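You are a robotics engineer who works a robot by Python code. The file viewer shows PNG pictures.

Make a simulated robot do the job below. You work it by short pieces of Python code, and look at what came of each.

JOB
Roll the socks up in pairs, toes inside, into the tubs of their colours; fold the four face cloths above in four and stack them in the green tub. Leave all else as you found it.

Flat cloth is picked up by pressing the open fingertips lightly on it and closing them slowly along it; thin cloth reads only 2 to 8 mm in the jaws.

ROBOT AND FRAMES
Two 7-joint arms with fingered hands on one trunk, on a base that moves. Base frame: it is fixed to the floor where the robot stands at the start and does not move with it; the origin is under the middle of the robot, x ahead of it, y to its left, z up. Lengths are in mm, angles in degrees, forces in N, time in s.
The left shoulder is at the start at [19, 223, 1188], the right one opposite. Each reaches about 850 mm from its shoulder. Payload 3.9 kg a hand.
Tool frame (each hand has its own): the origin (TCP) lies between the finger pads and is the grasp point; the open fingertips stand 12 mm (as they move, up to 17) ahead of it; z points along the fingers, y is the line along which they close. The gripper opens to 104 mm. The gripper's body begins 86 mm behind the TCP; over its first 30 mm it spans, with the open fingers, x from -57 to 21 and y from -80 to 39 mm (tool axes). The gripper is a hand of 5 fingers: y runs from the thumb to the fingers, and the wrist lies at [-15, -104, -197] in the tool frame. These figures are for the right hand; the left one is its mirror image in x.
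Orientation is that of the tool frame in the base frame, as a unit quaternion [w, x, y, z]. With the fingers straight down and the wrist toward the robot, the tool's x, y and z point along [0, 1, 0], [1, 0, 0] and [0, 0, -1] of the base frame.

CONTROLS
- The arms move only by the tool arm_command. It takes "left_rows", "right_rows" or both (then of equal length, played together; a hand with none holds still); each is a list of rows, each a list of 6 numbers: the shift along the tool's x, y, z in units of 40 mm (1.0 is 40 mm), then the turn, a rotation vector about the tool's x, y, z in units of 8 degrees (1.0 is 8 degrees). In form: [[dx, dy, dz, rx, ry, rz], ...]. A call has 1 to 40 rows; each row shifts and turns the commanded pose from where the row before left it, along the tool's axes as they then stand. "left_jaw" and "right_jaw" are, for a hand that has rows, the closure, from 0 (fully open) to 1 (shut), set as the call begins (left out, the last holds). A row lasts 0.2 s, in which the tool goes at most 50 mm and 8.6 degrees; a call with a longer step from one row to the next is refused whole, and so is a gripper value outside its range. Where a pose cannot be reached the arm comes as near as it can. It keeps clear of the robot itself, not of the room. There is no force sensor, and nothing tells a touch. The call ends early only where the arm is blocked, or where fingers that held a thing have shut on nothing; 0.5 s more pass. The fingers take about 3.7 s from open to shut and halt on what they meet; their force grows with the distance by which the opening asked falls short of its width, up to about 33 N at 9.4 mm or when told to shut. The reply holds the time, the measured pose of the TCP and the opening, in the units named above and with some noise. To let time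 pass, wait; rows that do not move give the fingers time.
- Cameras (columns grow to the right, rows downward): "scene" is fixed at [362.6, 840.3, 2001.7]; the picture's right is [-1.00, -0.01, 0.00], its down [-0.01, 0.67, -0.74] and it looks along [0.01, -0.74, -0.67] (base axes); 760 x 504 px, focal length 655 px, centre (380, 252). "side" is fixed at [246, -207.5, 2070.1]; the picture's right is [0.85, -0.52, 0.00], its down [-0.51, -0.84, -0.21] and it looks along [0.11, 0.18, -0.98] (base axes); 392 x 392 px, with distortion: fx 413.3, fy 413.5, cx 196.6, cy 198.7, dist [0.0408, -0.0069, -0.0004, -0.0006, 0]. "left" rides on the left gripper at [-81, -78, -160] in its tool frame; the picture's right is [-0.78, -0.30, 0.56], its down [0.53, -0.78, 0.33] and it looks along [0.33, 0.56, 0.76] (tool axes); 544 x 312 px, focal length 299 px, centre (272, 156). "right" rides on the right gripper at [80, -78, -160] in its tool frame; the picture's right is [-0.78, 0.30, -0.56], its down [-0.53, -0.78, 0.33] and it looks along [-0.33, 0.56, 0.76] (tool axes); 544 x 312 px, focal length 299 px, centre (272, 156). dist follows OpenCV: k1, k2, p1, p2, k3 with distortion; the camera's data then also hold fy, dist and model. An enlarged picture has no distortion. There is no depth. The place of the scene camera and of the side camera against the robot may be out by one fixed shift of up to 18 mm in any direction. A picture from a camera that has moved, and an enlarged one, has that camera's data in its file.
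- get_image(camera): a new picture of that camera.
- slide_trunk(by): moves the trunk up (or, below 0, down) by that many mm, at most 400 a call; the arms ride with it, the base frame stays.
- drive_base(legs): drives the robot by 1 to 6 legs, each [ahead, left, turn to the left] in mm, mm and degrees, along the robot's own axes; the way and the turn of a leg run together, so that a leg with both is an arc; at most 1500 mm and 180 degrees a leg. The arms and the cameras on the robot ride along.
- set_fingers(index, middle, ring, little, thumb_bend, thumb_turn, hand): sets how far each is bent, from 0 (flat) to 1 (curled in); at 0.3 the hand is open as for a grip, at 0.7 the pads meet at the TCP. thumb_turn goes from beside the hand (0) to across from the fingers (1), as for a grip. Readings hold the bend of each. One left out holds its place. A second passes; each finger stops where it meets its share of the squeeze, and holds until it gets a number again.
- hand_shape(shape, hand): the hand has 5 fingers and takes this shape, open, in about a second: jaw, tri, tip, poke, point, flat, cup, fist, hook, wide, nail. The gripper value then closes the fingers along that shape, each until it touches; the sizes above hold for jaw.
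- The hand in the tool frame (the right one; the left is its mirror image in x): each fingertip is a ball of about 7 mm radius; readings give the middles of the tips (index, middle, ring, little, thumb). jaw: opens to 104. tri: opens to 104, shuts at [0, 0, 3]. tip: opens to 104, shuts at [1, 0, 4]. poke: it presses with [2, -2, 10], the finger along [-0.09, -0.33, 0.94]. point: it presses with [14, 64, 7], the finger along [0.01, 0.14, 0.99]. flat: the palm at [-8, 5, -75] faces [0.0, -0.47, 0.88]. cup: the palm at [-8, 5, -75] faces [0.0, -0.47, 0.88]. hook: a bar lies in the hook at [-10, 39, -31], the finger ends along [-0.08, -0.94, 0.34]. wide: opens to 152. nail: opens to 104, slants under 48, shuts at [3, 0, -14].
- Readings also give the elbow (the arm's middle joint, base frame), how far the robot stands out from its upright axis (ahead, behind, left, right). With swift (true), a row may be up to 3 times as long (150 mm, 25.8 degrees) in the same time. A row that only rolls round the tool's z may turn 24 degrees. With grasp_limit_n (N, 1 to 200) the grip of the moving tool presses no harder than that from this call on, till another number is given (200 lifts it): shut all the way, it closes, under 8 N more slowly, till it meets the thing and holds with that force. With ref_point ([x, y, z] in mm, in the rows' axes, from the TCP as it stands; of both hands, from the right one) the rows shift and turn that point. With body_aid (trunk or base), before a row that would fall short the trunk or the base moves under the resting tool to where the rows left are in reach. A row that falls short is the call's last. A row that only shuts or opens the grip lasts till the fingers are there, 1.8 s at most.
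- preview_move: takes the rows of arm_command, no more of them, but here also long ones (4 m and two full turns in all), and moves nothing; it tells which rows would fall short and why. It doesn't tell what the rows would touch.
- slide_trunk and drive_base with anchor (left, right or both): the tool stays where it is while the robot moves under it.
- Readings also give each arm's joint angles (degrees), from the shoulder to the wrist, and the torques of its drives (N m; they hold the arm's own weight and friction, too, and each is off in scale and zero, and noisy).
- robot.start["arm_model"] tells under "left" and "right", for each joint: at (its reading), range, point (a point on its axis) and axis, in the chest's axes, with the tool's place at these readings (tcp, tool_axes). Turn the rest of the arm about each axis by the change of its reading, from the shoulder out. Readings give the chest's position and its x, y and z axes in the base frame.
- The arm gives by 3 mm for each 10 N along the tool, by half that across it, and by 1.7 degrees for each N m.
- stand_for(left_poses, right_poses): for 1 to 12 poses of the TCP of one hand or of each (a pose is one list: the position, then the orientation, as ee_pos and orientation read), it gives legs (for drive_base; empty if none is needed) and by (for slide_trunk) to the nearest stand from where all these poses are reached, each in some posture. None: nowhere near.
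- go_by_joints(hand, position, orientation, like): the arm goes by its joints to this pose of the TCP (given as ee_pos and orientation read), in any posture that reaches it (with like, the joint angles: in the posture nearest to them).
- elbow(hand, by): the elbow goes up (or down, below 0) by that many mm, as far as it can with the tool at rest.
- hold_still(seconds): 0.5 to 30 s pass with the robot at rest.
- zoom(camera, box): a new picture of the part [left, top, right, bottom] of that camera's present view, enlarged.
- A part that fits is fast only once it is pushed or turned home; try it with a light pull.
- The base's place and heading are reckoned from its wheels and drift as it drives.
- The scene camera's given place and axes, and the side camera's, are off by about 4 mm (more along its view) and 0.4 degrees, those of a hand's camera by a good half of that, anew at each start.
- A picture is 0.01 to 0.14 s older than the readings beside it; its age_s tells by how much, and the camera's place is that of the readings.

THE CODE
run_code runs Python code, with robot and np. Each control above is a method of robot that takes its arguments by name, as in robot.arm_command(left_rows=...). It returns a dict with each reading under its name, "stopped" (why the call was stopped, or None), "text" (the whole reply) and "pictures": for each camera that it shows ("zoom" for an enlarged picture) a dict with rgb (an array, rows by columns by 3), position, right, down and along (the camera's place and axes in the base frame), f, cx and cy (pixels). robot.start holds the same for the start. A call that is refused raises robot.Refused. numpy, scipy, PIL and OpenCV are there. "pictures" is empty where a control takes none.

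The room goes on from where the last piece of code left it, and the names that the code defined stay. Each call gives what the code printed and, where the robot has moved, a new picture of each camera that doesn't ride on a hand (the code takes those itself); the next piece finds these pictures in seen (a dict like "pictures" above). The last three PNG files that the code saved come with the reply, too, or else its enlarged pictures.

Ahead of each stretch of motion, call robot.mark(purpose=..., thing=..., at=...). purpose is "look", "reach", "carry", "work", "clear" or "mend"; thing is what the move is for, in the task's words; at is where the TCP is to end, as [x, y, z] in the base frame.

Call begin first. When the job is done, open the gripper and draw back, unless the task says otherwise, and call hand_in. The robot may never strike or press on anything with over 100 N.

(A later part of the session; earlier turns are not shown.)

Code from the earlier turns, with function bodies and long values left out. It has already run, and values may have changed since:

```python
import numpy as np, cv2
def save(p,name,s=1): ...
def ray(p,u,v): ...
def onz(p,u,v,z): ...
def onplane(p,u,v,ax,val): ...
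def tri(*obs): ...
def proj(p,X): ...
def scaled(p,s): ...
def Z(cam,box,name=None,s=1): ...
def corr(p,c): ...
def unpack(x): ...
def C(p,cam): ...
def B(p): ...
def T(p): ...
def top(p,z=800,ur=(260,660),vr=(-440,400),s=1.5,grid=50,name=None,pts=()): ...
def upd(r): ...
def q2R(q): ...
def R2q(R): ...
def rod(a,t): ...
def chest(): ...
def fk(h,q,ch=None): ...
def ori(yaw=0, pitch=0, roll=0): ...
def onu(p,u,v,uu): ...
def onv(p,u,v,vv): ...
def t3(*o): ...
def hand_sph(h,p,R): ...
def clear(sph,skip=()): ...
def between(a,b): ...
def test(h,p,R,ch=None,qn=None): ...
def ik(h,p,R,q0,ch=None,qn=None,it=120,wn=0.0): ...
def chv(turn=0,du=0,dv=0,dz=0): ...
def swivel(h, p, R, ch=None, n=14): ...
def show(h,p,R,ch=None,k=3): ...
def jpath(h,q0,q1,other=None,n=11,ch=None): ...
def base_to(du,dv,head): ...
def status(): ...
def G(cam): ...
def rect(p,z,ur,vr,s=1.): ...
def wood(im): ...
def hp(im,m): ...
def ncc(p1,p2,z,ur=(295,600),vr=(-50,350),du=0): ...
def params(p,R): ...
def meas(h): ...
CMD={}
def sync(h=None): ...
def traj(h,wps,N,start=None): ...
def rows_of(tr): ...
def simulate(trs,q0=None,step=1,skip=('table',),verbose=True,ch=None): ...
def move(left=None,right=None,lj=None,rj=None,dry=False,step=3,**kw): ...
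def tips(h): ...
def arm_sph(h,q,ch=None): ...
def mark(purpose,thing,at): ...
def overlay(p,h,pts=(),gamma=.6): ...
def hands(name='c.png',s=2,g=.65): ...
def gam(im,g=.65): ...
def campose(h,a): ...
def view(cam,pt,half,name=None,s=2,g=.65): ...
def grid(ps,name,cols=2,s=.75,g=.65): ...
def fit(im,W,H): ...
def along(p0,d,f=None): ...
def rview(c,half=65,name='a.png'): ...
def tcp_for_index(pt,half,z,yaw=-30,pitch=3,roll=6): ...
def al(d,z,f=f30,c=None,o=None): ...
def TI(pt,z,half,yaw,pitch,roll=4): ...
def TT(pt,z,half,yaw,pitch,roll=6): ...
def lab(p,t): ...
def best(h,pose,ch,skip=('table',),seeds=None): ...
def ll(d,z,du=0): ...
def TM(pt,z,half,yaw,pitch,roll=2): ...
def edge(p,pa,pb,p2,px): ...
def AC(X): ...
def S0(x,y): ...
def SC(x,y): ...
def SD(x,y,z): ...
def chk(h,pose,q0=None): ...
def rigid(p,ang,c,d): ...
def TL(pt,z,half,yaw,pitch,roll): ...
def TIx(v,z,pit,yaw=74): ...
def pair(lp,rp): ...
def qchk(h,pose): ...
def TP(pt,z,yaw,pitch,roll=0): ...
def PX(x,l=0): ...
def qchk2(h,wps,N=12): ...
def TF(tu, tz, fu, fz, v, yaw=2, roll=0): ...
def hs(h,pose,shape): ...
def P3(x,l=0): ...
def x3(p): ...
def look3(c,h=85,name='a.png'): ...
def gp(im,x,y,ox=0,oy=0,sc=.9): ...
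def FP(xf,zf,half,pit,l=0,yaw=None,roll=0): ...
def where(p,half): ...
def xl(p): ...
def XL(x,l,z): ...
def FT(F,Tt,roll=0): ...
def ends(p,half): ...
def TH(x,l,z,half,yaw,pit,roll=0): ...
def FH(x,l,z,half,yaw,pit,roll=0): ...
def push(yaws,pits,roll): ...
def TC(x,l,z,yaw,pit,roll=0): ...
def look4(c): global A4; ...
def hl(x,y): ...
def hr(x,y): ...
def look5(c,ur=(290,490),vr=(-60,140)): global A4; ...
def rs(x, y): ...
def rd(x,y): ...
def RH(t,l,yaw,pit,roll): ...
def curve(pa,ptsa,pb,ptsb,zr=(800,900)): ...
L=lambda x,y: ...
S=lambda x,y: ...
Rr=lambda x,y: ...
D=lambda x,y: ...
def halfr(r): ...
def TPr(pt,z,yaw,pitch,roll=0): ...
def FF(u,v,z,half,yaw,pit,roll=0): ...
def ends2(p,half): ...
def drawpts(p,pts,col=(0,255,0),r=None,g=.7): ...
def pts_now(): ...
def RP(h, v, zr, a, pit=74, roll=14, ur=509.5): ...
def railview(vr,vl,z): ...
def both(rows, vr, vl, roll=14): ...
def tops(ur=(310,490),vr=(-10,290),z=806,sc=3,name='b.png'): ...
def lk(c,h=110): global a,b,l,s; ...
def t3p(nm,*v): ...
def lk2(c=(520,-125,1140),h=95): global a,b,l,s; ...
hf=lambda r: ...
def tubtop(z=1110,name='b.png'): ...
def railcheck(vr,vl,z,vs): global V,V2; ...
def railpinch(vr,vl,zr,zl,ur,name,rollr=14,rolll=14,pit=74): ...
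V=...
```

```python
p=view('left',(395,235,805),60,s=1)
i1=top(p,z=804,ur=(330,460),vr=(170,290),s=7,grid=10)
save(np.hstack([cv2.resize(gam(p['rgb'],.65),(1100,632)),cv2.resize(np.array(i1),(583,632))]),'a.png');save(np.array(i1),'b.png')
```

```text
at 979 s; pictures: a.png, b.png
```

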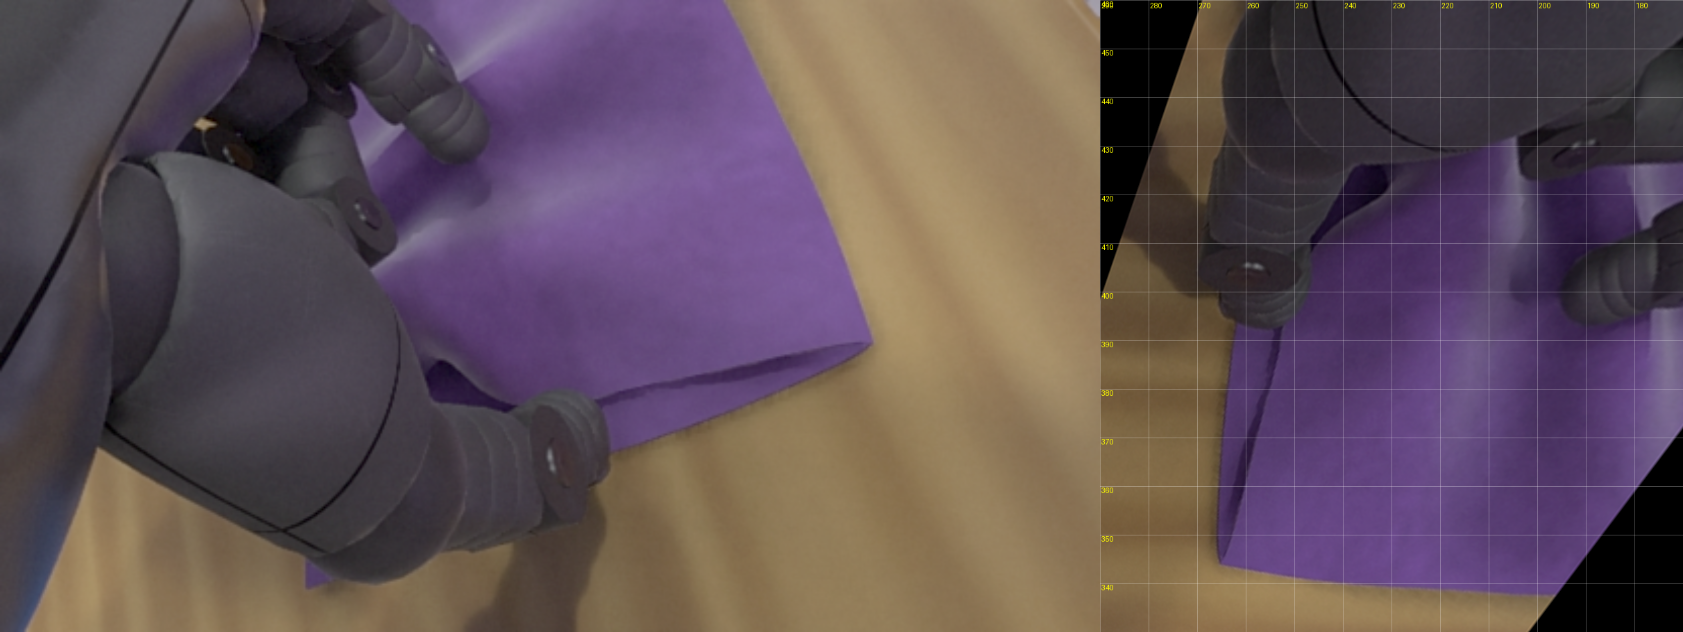

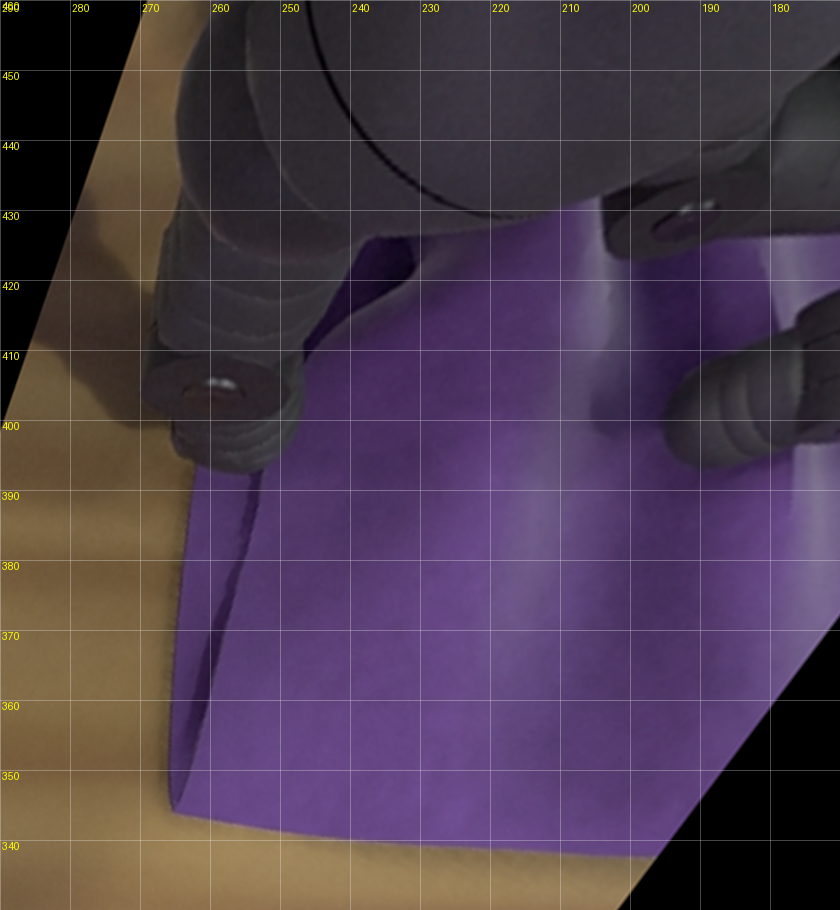

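```python
mark('mend','purple face cloth',[397,196,811.5])
r=move(left=[(2,[396,224,820,-90,1,0]),(5,[397,222,811,-90,2,0])])
print(np.round(tips('left')[[0,4]],1))
r=move(left=[(1,[397,221.5,811,-90,2,0]),(13,[397,198,811.3,-90,1,0]),(15,[397,196,811.6,-90,1,0])],lj=1,grasp_limit_n=7)
print(np.round(tips('left')[[0,4]],1))
V=[view('left',(395,205,810),45,s=1),view('side',(400,170,810),140,s=1),view('left',(400,210,810),90,s=1),view('right',(400,170,810),100,s=1)]
grid(V,'a.png',cols=2,s=.9)
```

```text
left at [ 3.978e+02  2.238e+02  8.132e+02 -8.990e+01  1.900e+00 -2.000e-01] off [ 0.8  1.8  2.2  0.1 -0.1 -0.2] gap 48.2 elb [ 169.  514. 1036.]
[[398.4 192.9 809.4]
 [398.2 255.8 809.3]]
left at [397.8 197.8 813.6 -89.9   1.    0. ] off [0.8 1.8 2.  0.1 0.  0. ] gap 0.0 elb [ 177.  496. 1035.]
[[395.7 193.9 809.3]
 [399.3 209.9 809.2]]
at 986 s; pictures: scene, side, a.png
```

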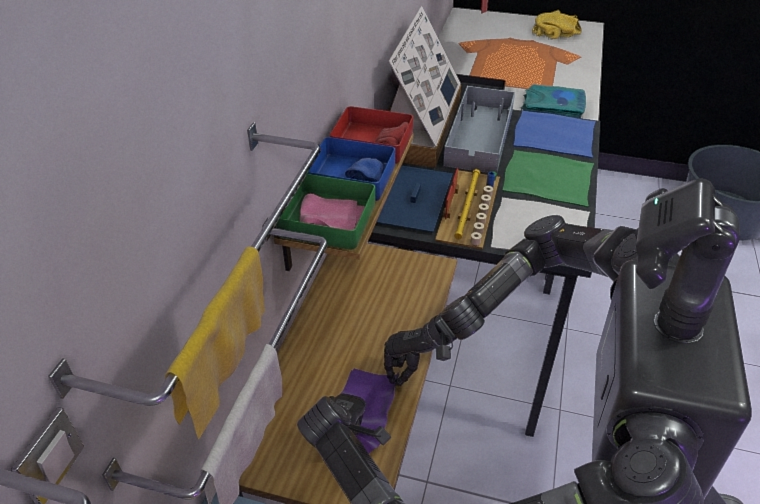

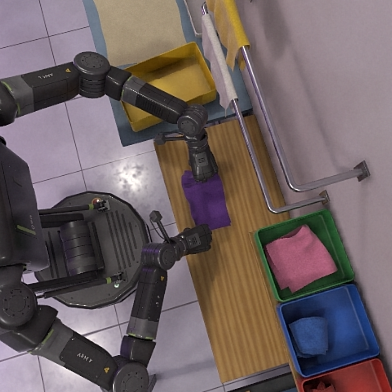

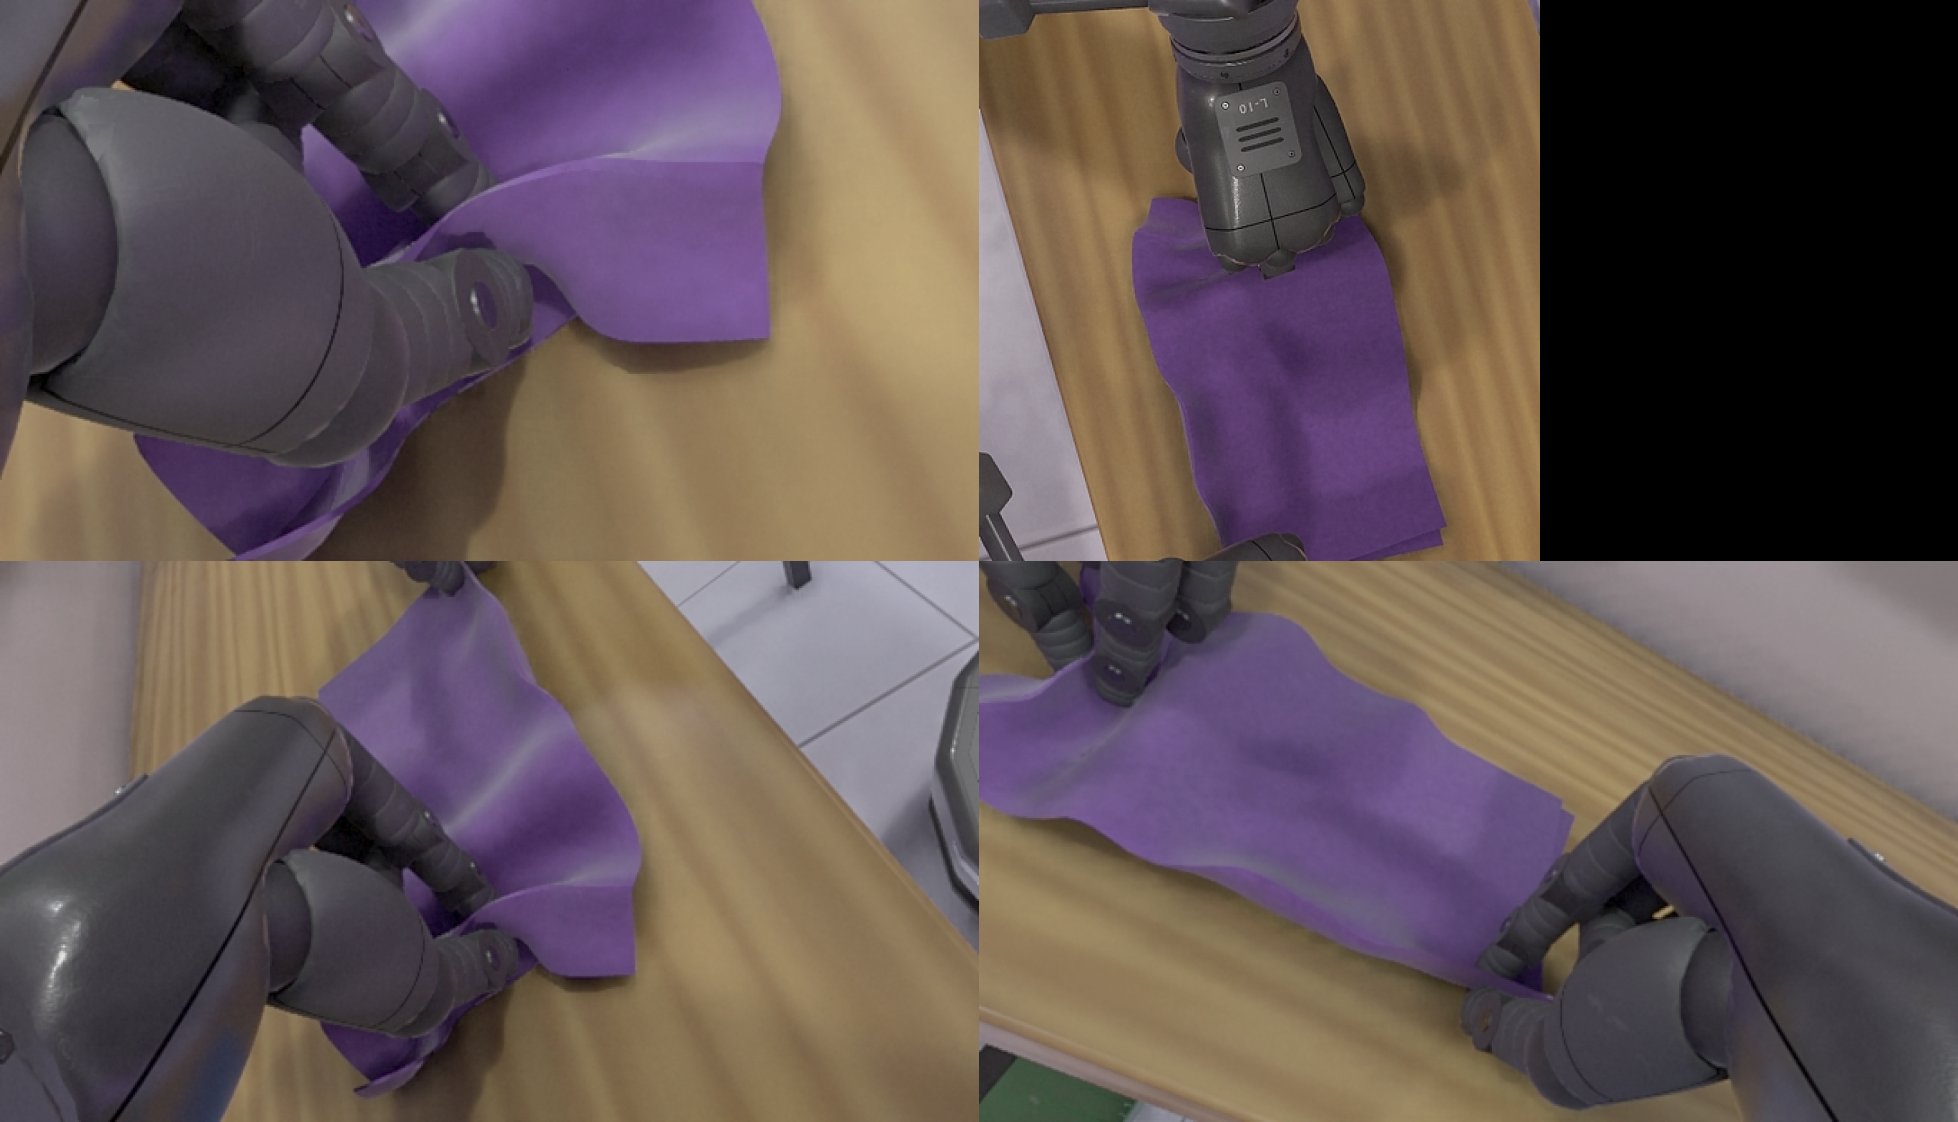

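```python
mark('work','purple face cloth',[397,85,820])
r=move(left=[(3,[397,189,834,-90,0,0]),(7,[397,160,855,-90,-3,0])])
V=[view('scene',(400,180,830),110,s=1),view('side',(400,150,820),140,s=1),view('left',(395,180,830),90,s=1),view('right',(400,150,830),110,s=1)]
grid(V,'a.png',cols=2,s=.9)
cR=CMD['right'].copy()
WR=[(4,cR+[-9,0,0,0,0,0]),(7,cR+[-14,-6,22,2,0,0]),(12,[335,-50,862,12,5,10]),(16,[335,-85,868,20,3,6])]
WL=[(6,[397,156,856,-90,-4,0]),(9,[397,136,858,-90,-8,0]),(12,[397,108,848,-90,-15,0]),(16,[397,87,824,-90,-22,0])]
trs=move(left=WL,right=WR,dry=True,step=2)
```

```text
left at [ 3.981e+02  1.618e+02  8.552e+02 -8.990e+01 -3.100e+00 -2.000e-01] off [ 1.1  1.8  0.2  0.1 -0.1 -0.2] gap 0.0 elb [ 199.  472. 1062.]
max step 21.7 2.9
 0 l [ 67  18 -72  71  88 -66 -46] e0 [(36, 'lowcloth', 'wrist'), (102, 'tray', 'elb')] | r [ 43  47 -71 114  16 -58  79] e0 [(167, 'lowcloth', 'kn'), (179, 'shelf', 'heel')] | (55, 'fm', 'kn')
 2 l [ 67  18 -72  71  88 -66 -46] e0 [(36, 'lowcloth', 'wrist'), (103, 'tray', 'elb')] | r [ 43  47 -71 115  15 -58  80] e0 [(169, 'lowcloth', 'kn'), (181, 'shelf', 'heel')] | (56, 'fm', 'kn')
 4 l [ 67  17 -72  71  88 -66 -45] e0 [(36, 'lowcloth', 'wrist'), (103, 'tray', 'elb')] | r [ 42  48 -71 116  15 -59  80] e0 [(173, 'lowcloth', 'kn'), (185, 'shelf', 'heel')] | (56, 'fm', 'kn')
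 6 l [ 67  17 -73  71  88 -66 -45] e0 [(36, 'lowcloth', 'wrist'), (104, 'tray', 'elb')] | r [ 44  49 -70 118  17 -59  79] e0 [(167, 'lowcloth', 'kn'), (178, 'shelf', 'heel')] | (53, 'fm', 'fm')
 8 l [ 69  14 -74  69  86 -67 -43] e0 [(36, 'lowcloth', 'wrist'), (109, 'tray', 'elb')] | r [ 45  53 -70 120  21 -57  76] e0 [(159, 'lowcloth', 'kn'), (168, 'shelf', 'heel')] | (48, 'fm', 'fm')
10 l [ 71  10 -76  66  84 -69 -40] e0 [(36, 'lowcloth', 'wrist'), (116, 'tray', 'elb')] | r [ 48  60 -71 120  30 -51  68] e0 [(155, 'lowcloth', 'kn'), (156, 'shelf', 'heel')] | (63, 'fm', 'fm')
12 l [ 72   4 -79  60  82 -71 -38] e0 [(36, 'lowcloth', 'wrist'), (122, 'tray', 'elb')] | r [ 52  66 -72 119  40 -46  57] e0 [(147, 'shelf', 'heel'), (158, 'lowcloth', 'kn')] | (78, 'fm', 'fm')
14 l [ 73  -2 -81  53  80 -72 -38] e0 [(36, 'lowcloth', 'wrist'), (127, 'tray', 'elb')] | r [ 55  69 -74 117  48 -43  45] e0 [(139, 'shelf', 'heel'), (153, 'bracket', 'kn')] | (82, 'kn', 'fm')
16 l [ 73  -5 -83  48  79 -72 -39] e0 [(36, 'lowcloth', 'wrist'), (115, 'shelf', 'wrist')] | r [ 57  70 -75 116  53 -42  38] e0 [(135, 'shelf', 'heel'), (150, 'tubs', 'heel')] | (83, 'kn', 'fm')
every row is in reach
left fingertips at the last pose, as now bent (base frame): [[405.0, -21.0, 819.0], [411.0, -41.0, 880.0], [426.0, -45.0, 886.0], [438.0, -50.0, 892.0], [412.0, -8.0, 825.0]]
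right fingertips at the last pose, as now bent (base frame): [[305.0, -169.0, 865.0], [297.0, -187.0, 926.0], [297.0, -204.0, 930.0], [296.0, -216.0, 934.0], [290.0, -171.0, 865.0]]
at 988 s; pictures: scene, side, a.png
```

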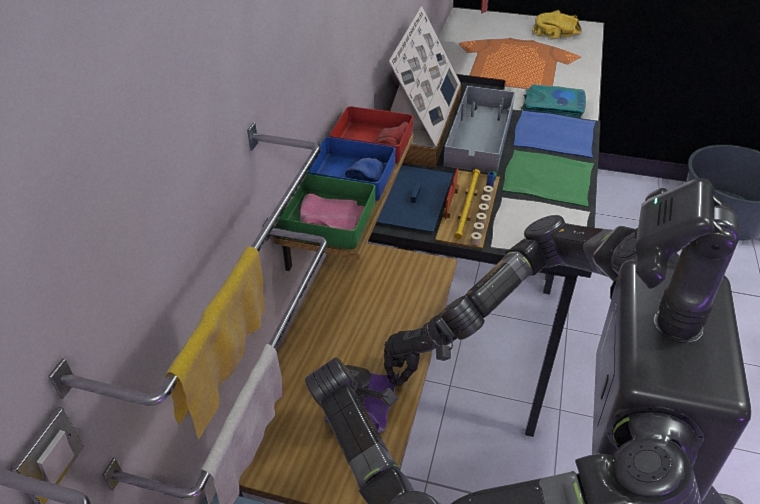

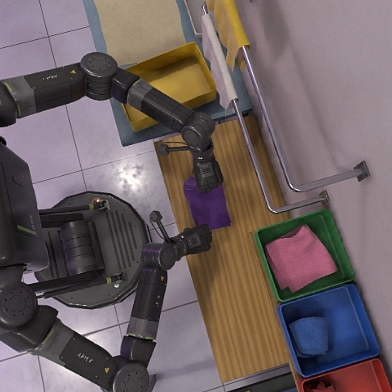

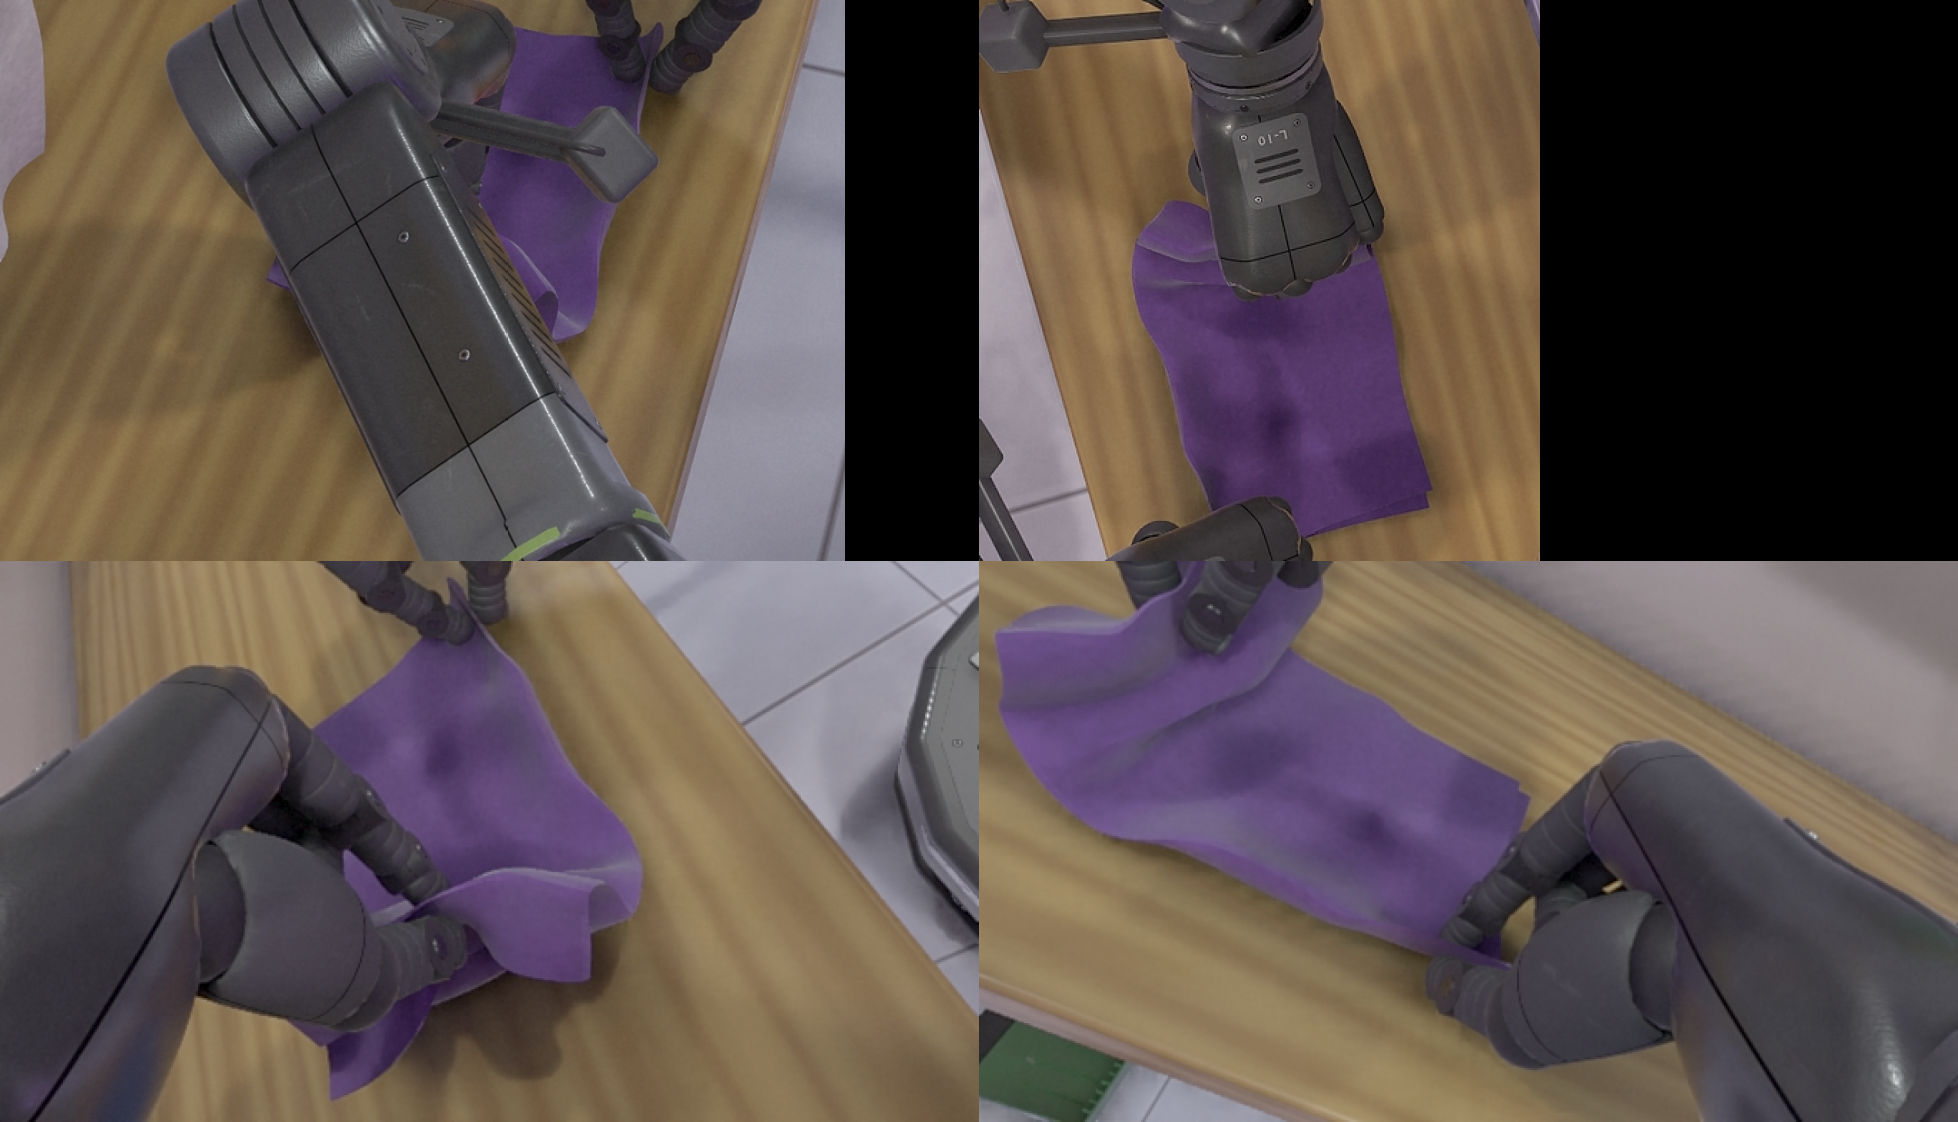

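```python
mark('work','purple face cloth',[397,87,824])
r=move(left=WL,right=WR,rj=0.4)
print(np.round(tips('left')[[0,4]],1))
V=[view('scene',(400,90,820),100,s=1),view('side',(400,100,820),120,s=1),view('left',(395,100,820),90,s=1),view('right',(400,80,820),110,s=1)]
grid(V,'a.png',cols=2,s=.9)
print(tops(vr=(-30,210)))
```

```text
left at [ 3.979e+02  8.850e+01  8.242e+02 -8.990e+01 -2.200e+01 -2.000e-01] off [ 0.9  1.5  0.2  0.1  0.  -0.2] gap 0.0 elb [ 216.  342. 1083.]
right at [335.4 -86.4 868.5  20.    3.1   6. ] off [ 0.4 -1.4  0.5  0.   0.1 -0. ] gap 63.4 elb [  21. -359. 1117.]
[[395.9  87.7 819.3]
 [399.4 101.4 824.9]]
(540, 1440, 3)
at 992 s; pictures: scene, side, a.png, b.png
```

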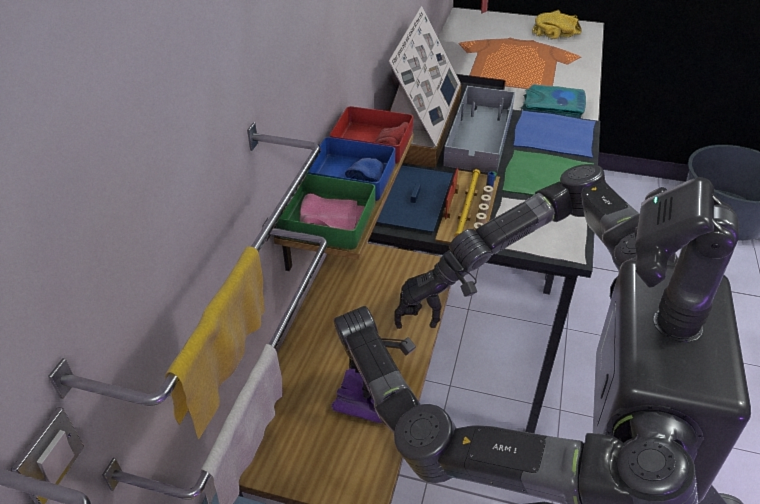

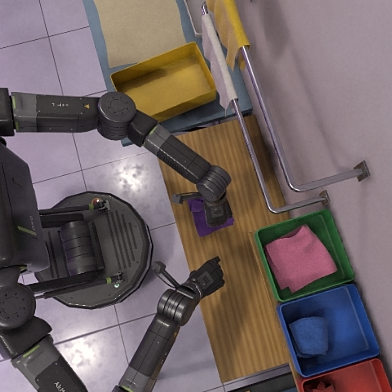

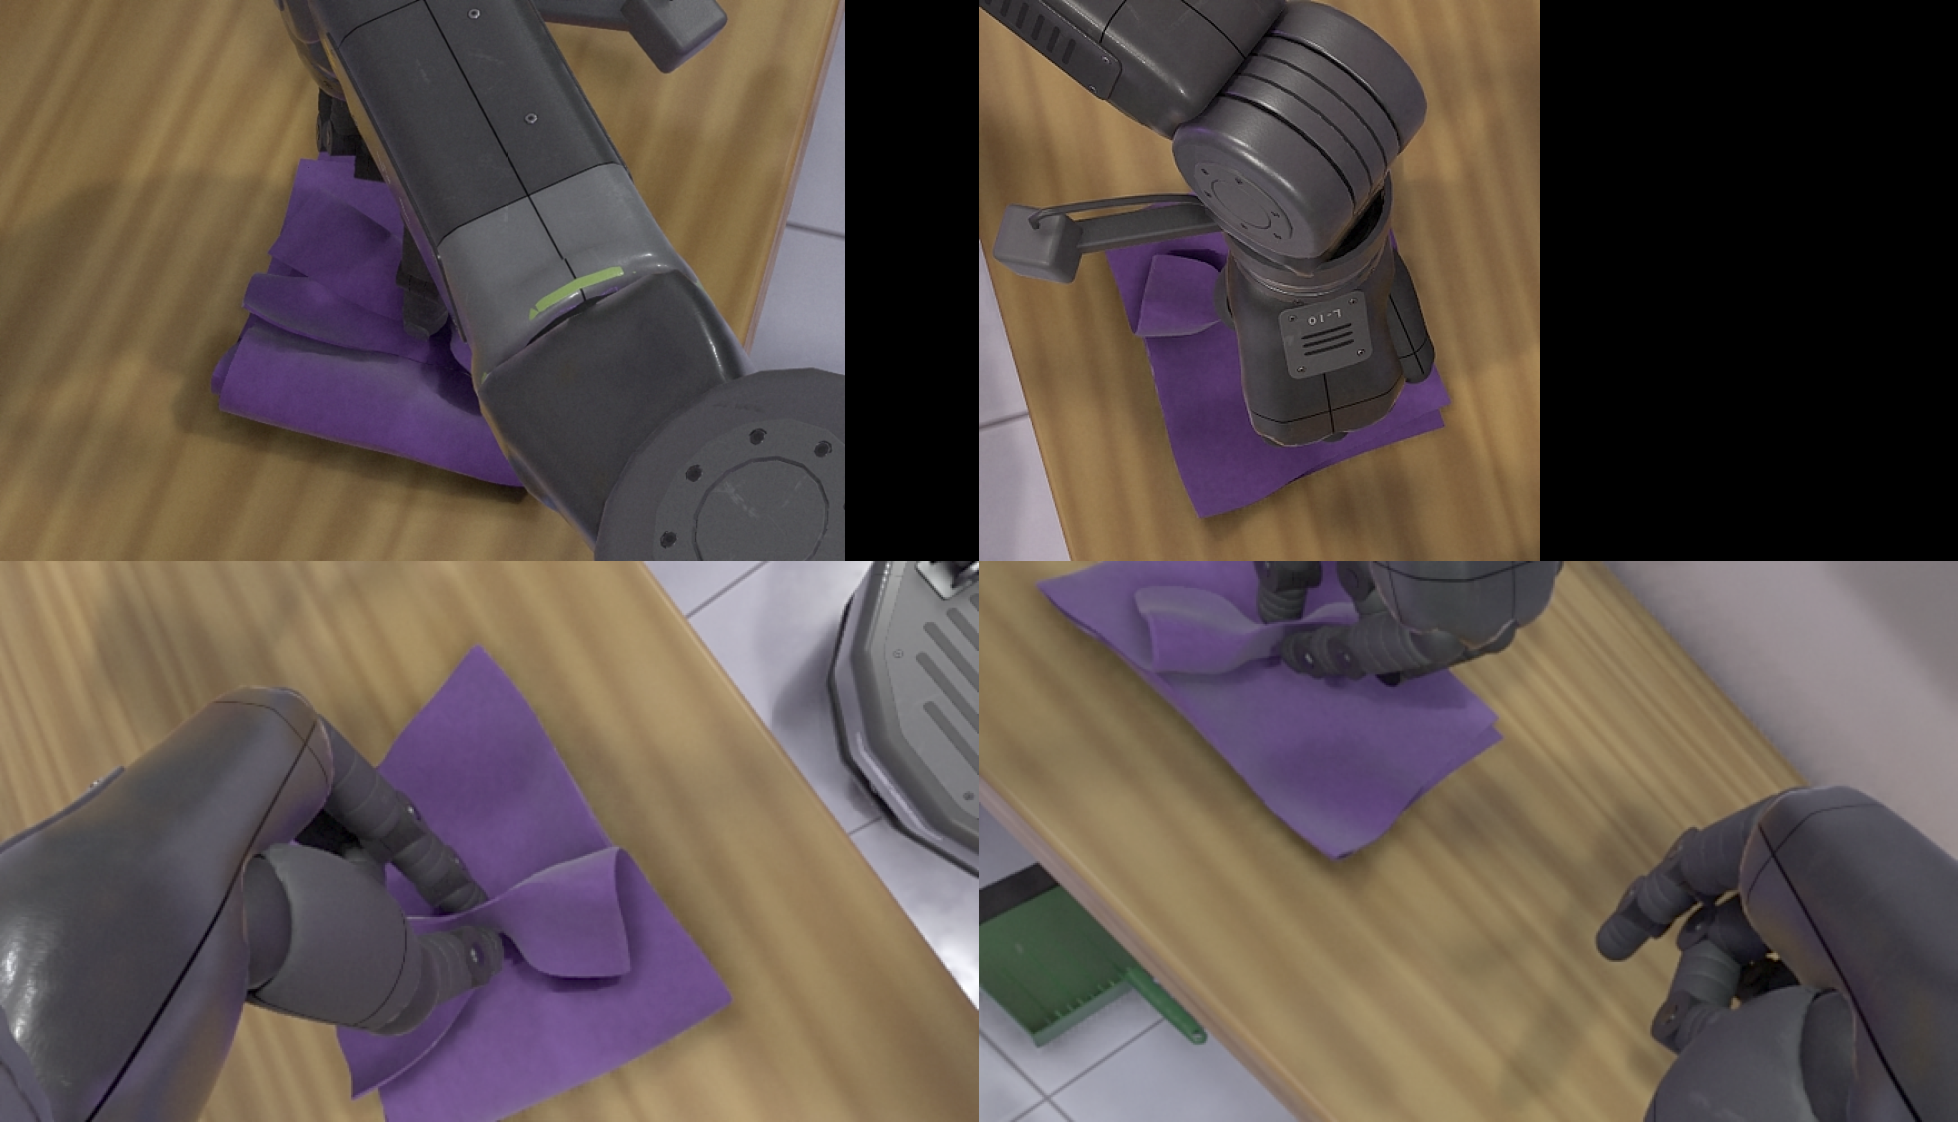

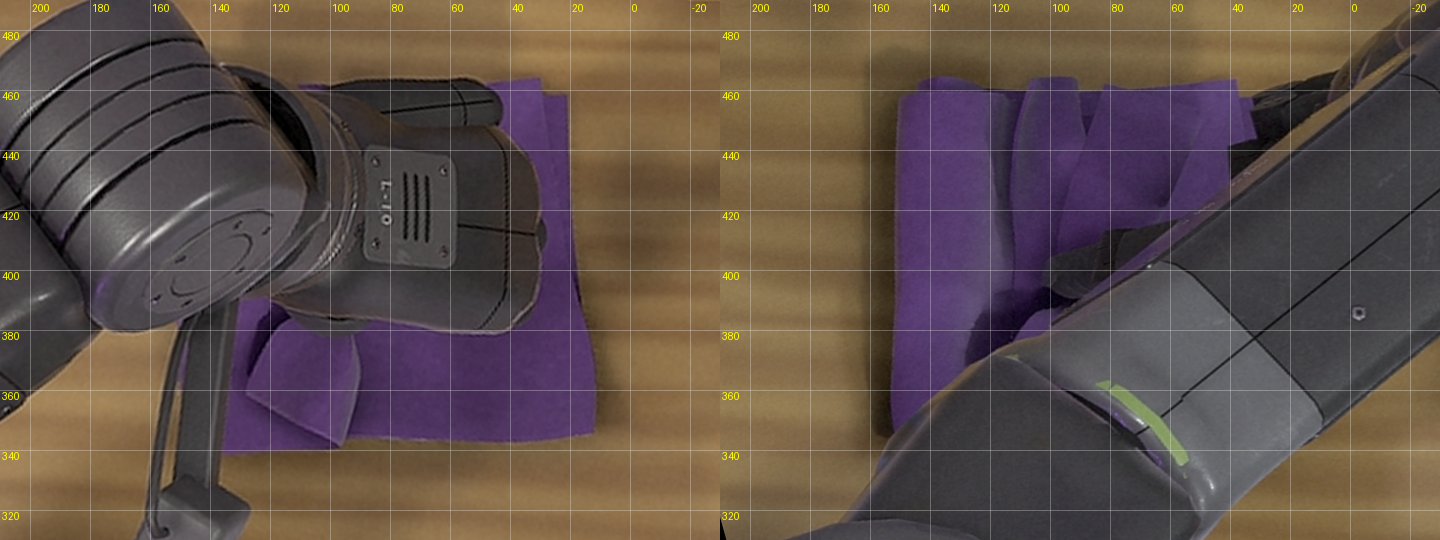

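```python
mark('work','purple face cloth',[397,58,822])
r=move(left=[(5,[397,59,823,-90,-22,0])])
print(np.round(tips('left')[[0,4]],1))
V=[view('scene',(400,80,820),100,s=1),view('side',(400,80,820),120,s=1),view('left',(395,80,820),90,s=1),view('right',(400,70,820),90,s=1)]
grid(V,'a.png',cols=2,s=.9)
print(tops(vr=(-30,210)))
```

```text
left at [ 3.976e+02  6.020e+01  8.236e+02 -8.990e+01 -2.200e+01 -2.000e-01] off [ 0.6  1.2  0.6  0.1  0.  -0.2] gap 0.0 elb [ 211.  310. 1087.]
[[395.6  59.4 818.7]
 [399.1  73.1 824.3]]
(540, 1440, 3)
at 993 s; pictures: scene, side, a.png, b.png
```

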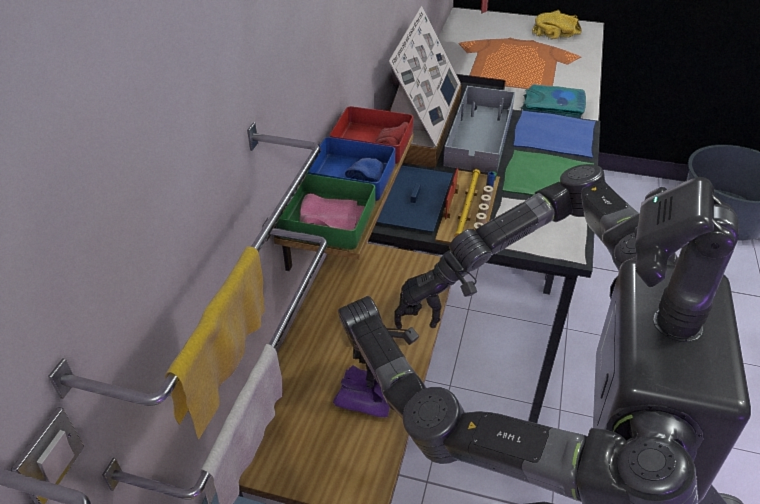

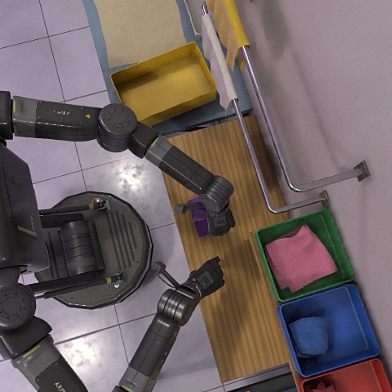

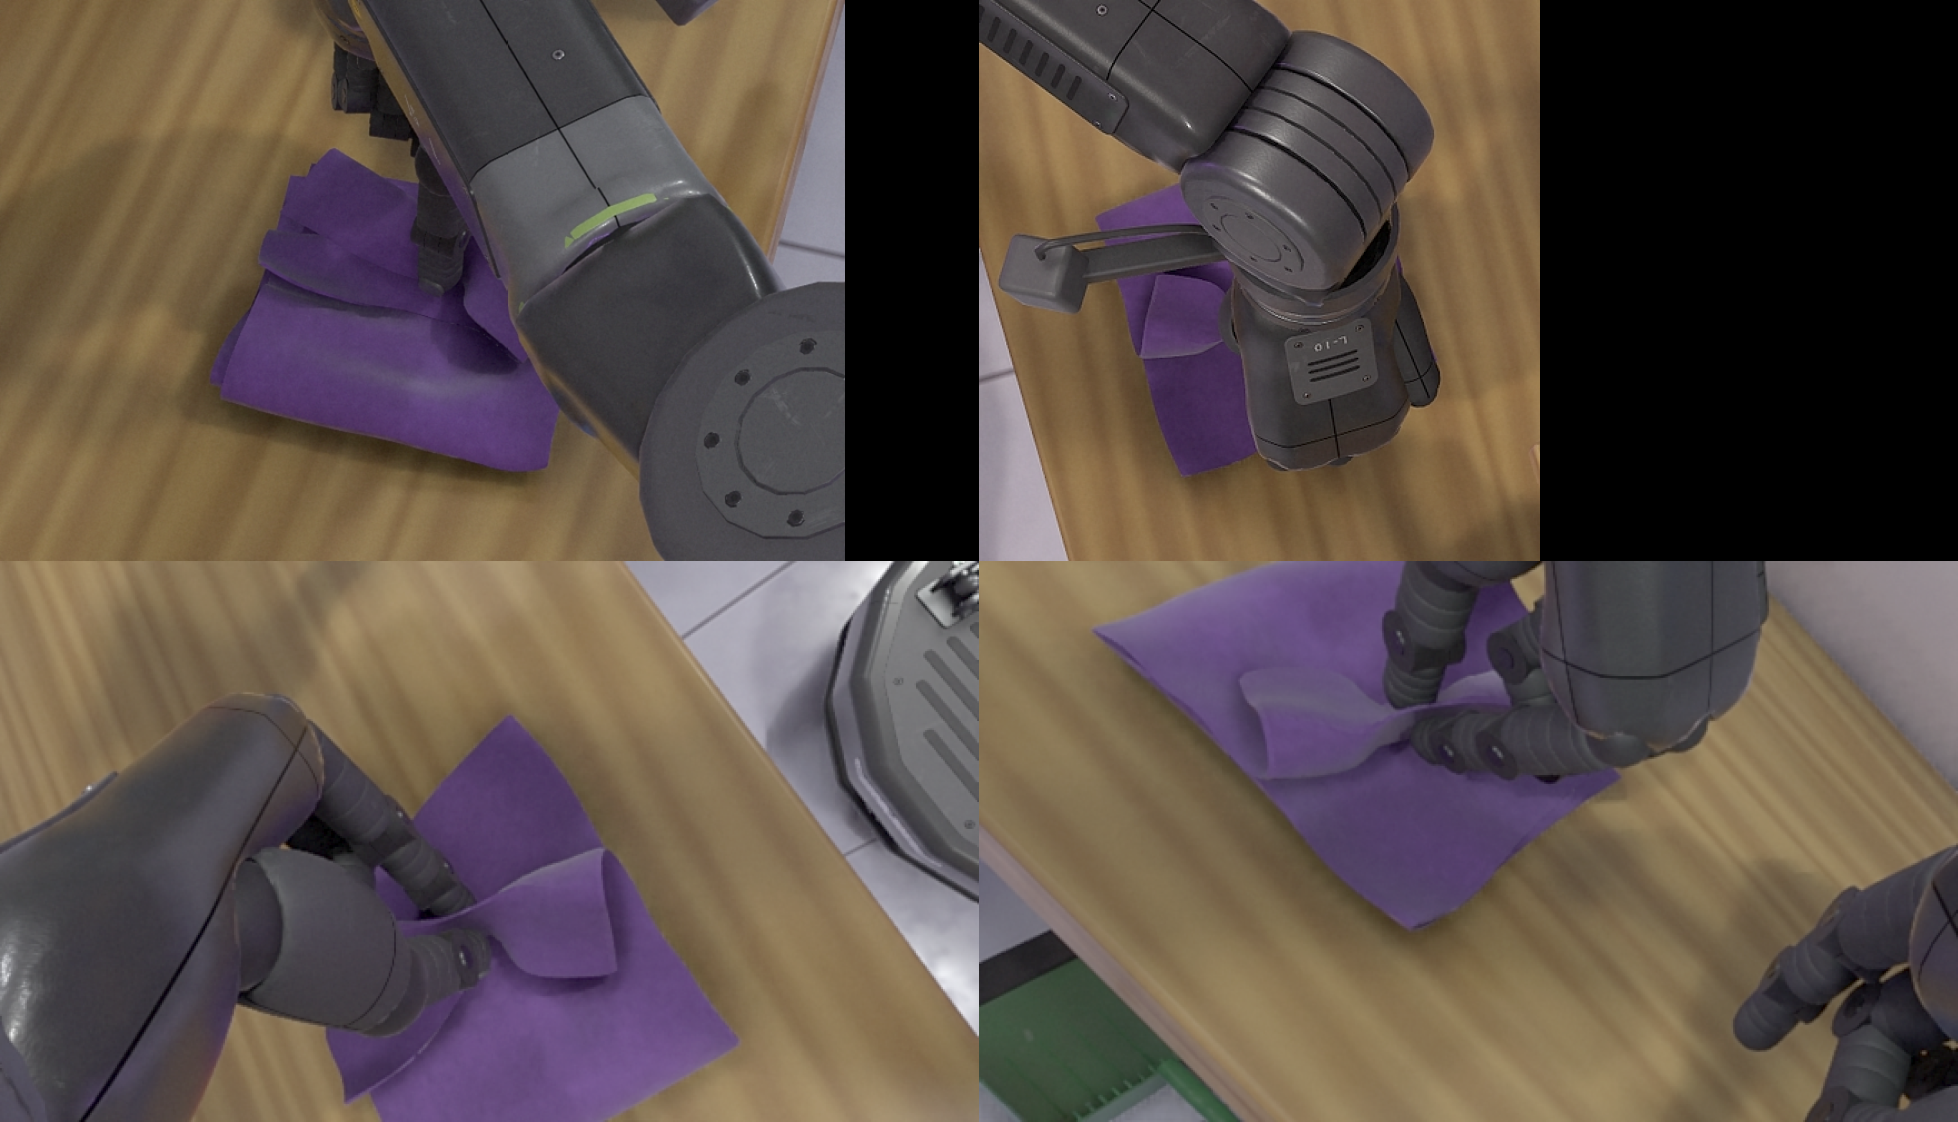

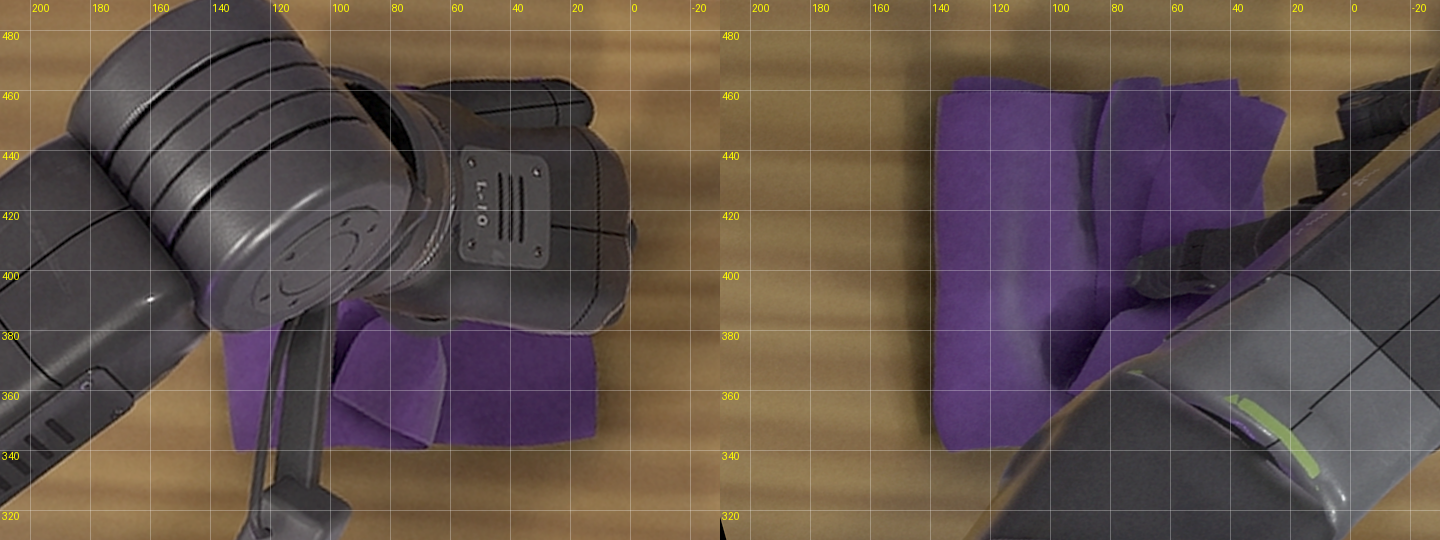

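```python
W=[(3,TT((398,71),825,14,-90,-15,0)),(6,TT((398,66),828,23,-90,-7,0)),(10,TT((398,54),836,34,-90,2,0)),(14,TT((396,48),868,37,-86,8,0))]
print(np.round(W[0][1]),np.round(W[-1][1]))
trs=move(left=W,dry=True,step=3)
```

```text
[398.  57. 824. -90. -15.   0.] [399.  12. 876. -86.   8.   0.]
max step 12.4 2.9
 0 l [ 72 -11 -81  41  78 -72 -41] e0 [(36, 'lowcloth', 'wrist'), (89, 'shelf', 'wrist')] | (57, 'kn', 'fm')
 3 l [ 70  -6 -78  47  80 -68 -41] e0 [(35, 'lowcloth', 'wrist'), (112, 'shelf', 'wrist')] | (61, 'kn', 'fm')
 6 l [ 68  -4 -75  50  82 -64 -44] e0 [(35, 'lowcloth', 'wrist'), (110, 'tray', 'elb')] | (54, 'kn', 'fm')
 9 l [ 66  -3 -72  51  84 -61 -47] e0 [(35, 'lowcloth', 'wrist'), (100, 'tray', 'elb')] | (37, 'fm', 'fm')
12 l [ 65  -1 -69  56  86 -58 -45] e0 [(39, 'lowcloth', 'wrist'), (94, 'tray', 'elb')] | (19, 'fm', 'fm')
14 l [ 66   1 -69  60  85 -57 -41] e0 [(44, 'lowcloth', 'wrist'), (93, 'tray', 'elb')] | (19, 'fm', 'fm')
every row is in reach
left fingertips at the last pose, as now bent (base frame): [[387.0, -96.0, 873.0], [400.0, -83.0, 935.0], [417.0, -84.0, 940.0], [429.0, -84.0, 946.0], [393.0, -82.0, 871.0]]
at 993 s; pictures: scene, side
```

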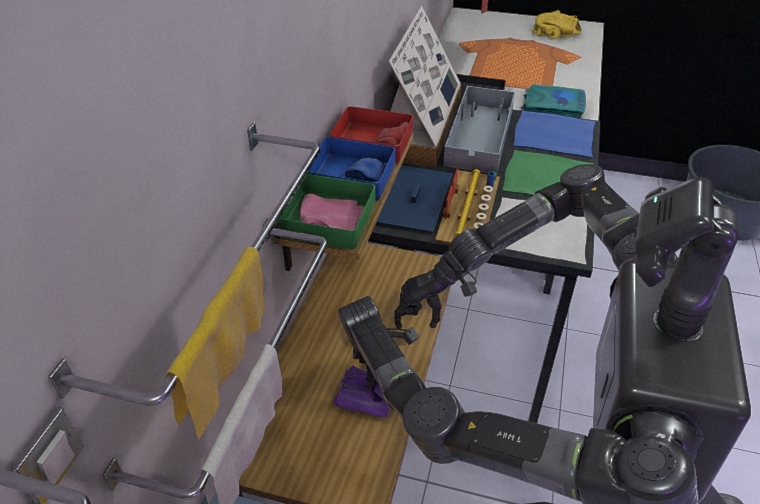

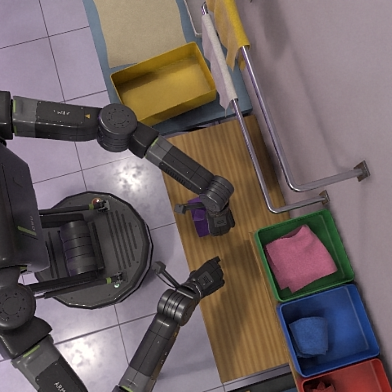

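```python
mark('clear','purple face cloth',[398,28,836])
W=[(3,TT((398,71),825,14,-90,-15,0)),(6,TT((398,66),828,23,-90,-7,0)),(10,TT((398,56),836,30,-90,2,0))]
r=move(left=W,lj=0.55)
print(np.round(tips('left')[[0,4]],1))
V=[view('scene',(400,80,820),100,s=1),view('side',(400,80,820),120,s=1),view('left',(395,70,820),90,s=1),view('right',(400,70,820),90,s=1)]
grid(V,'a.png',cols=2,s=.9)
```

```text
left at [399.   27.3 840.1 -90.    1.7   0. ] off [ 1.   1.1 -0.1  0.  -0.3  0. ] gap 47.8 elb [ 213.  365. 1067.]
[[399.1  -4.  837. ]
 [399.1  59.2 836.5]]
at 995 s; pictures: scene, side, a.png
```

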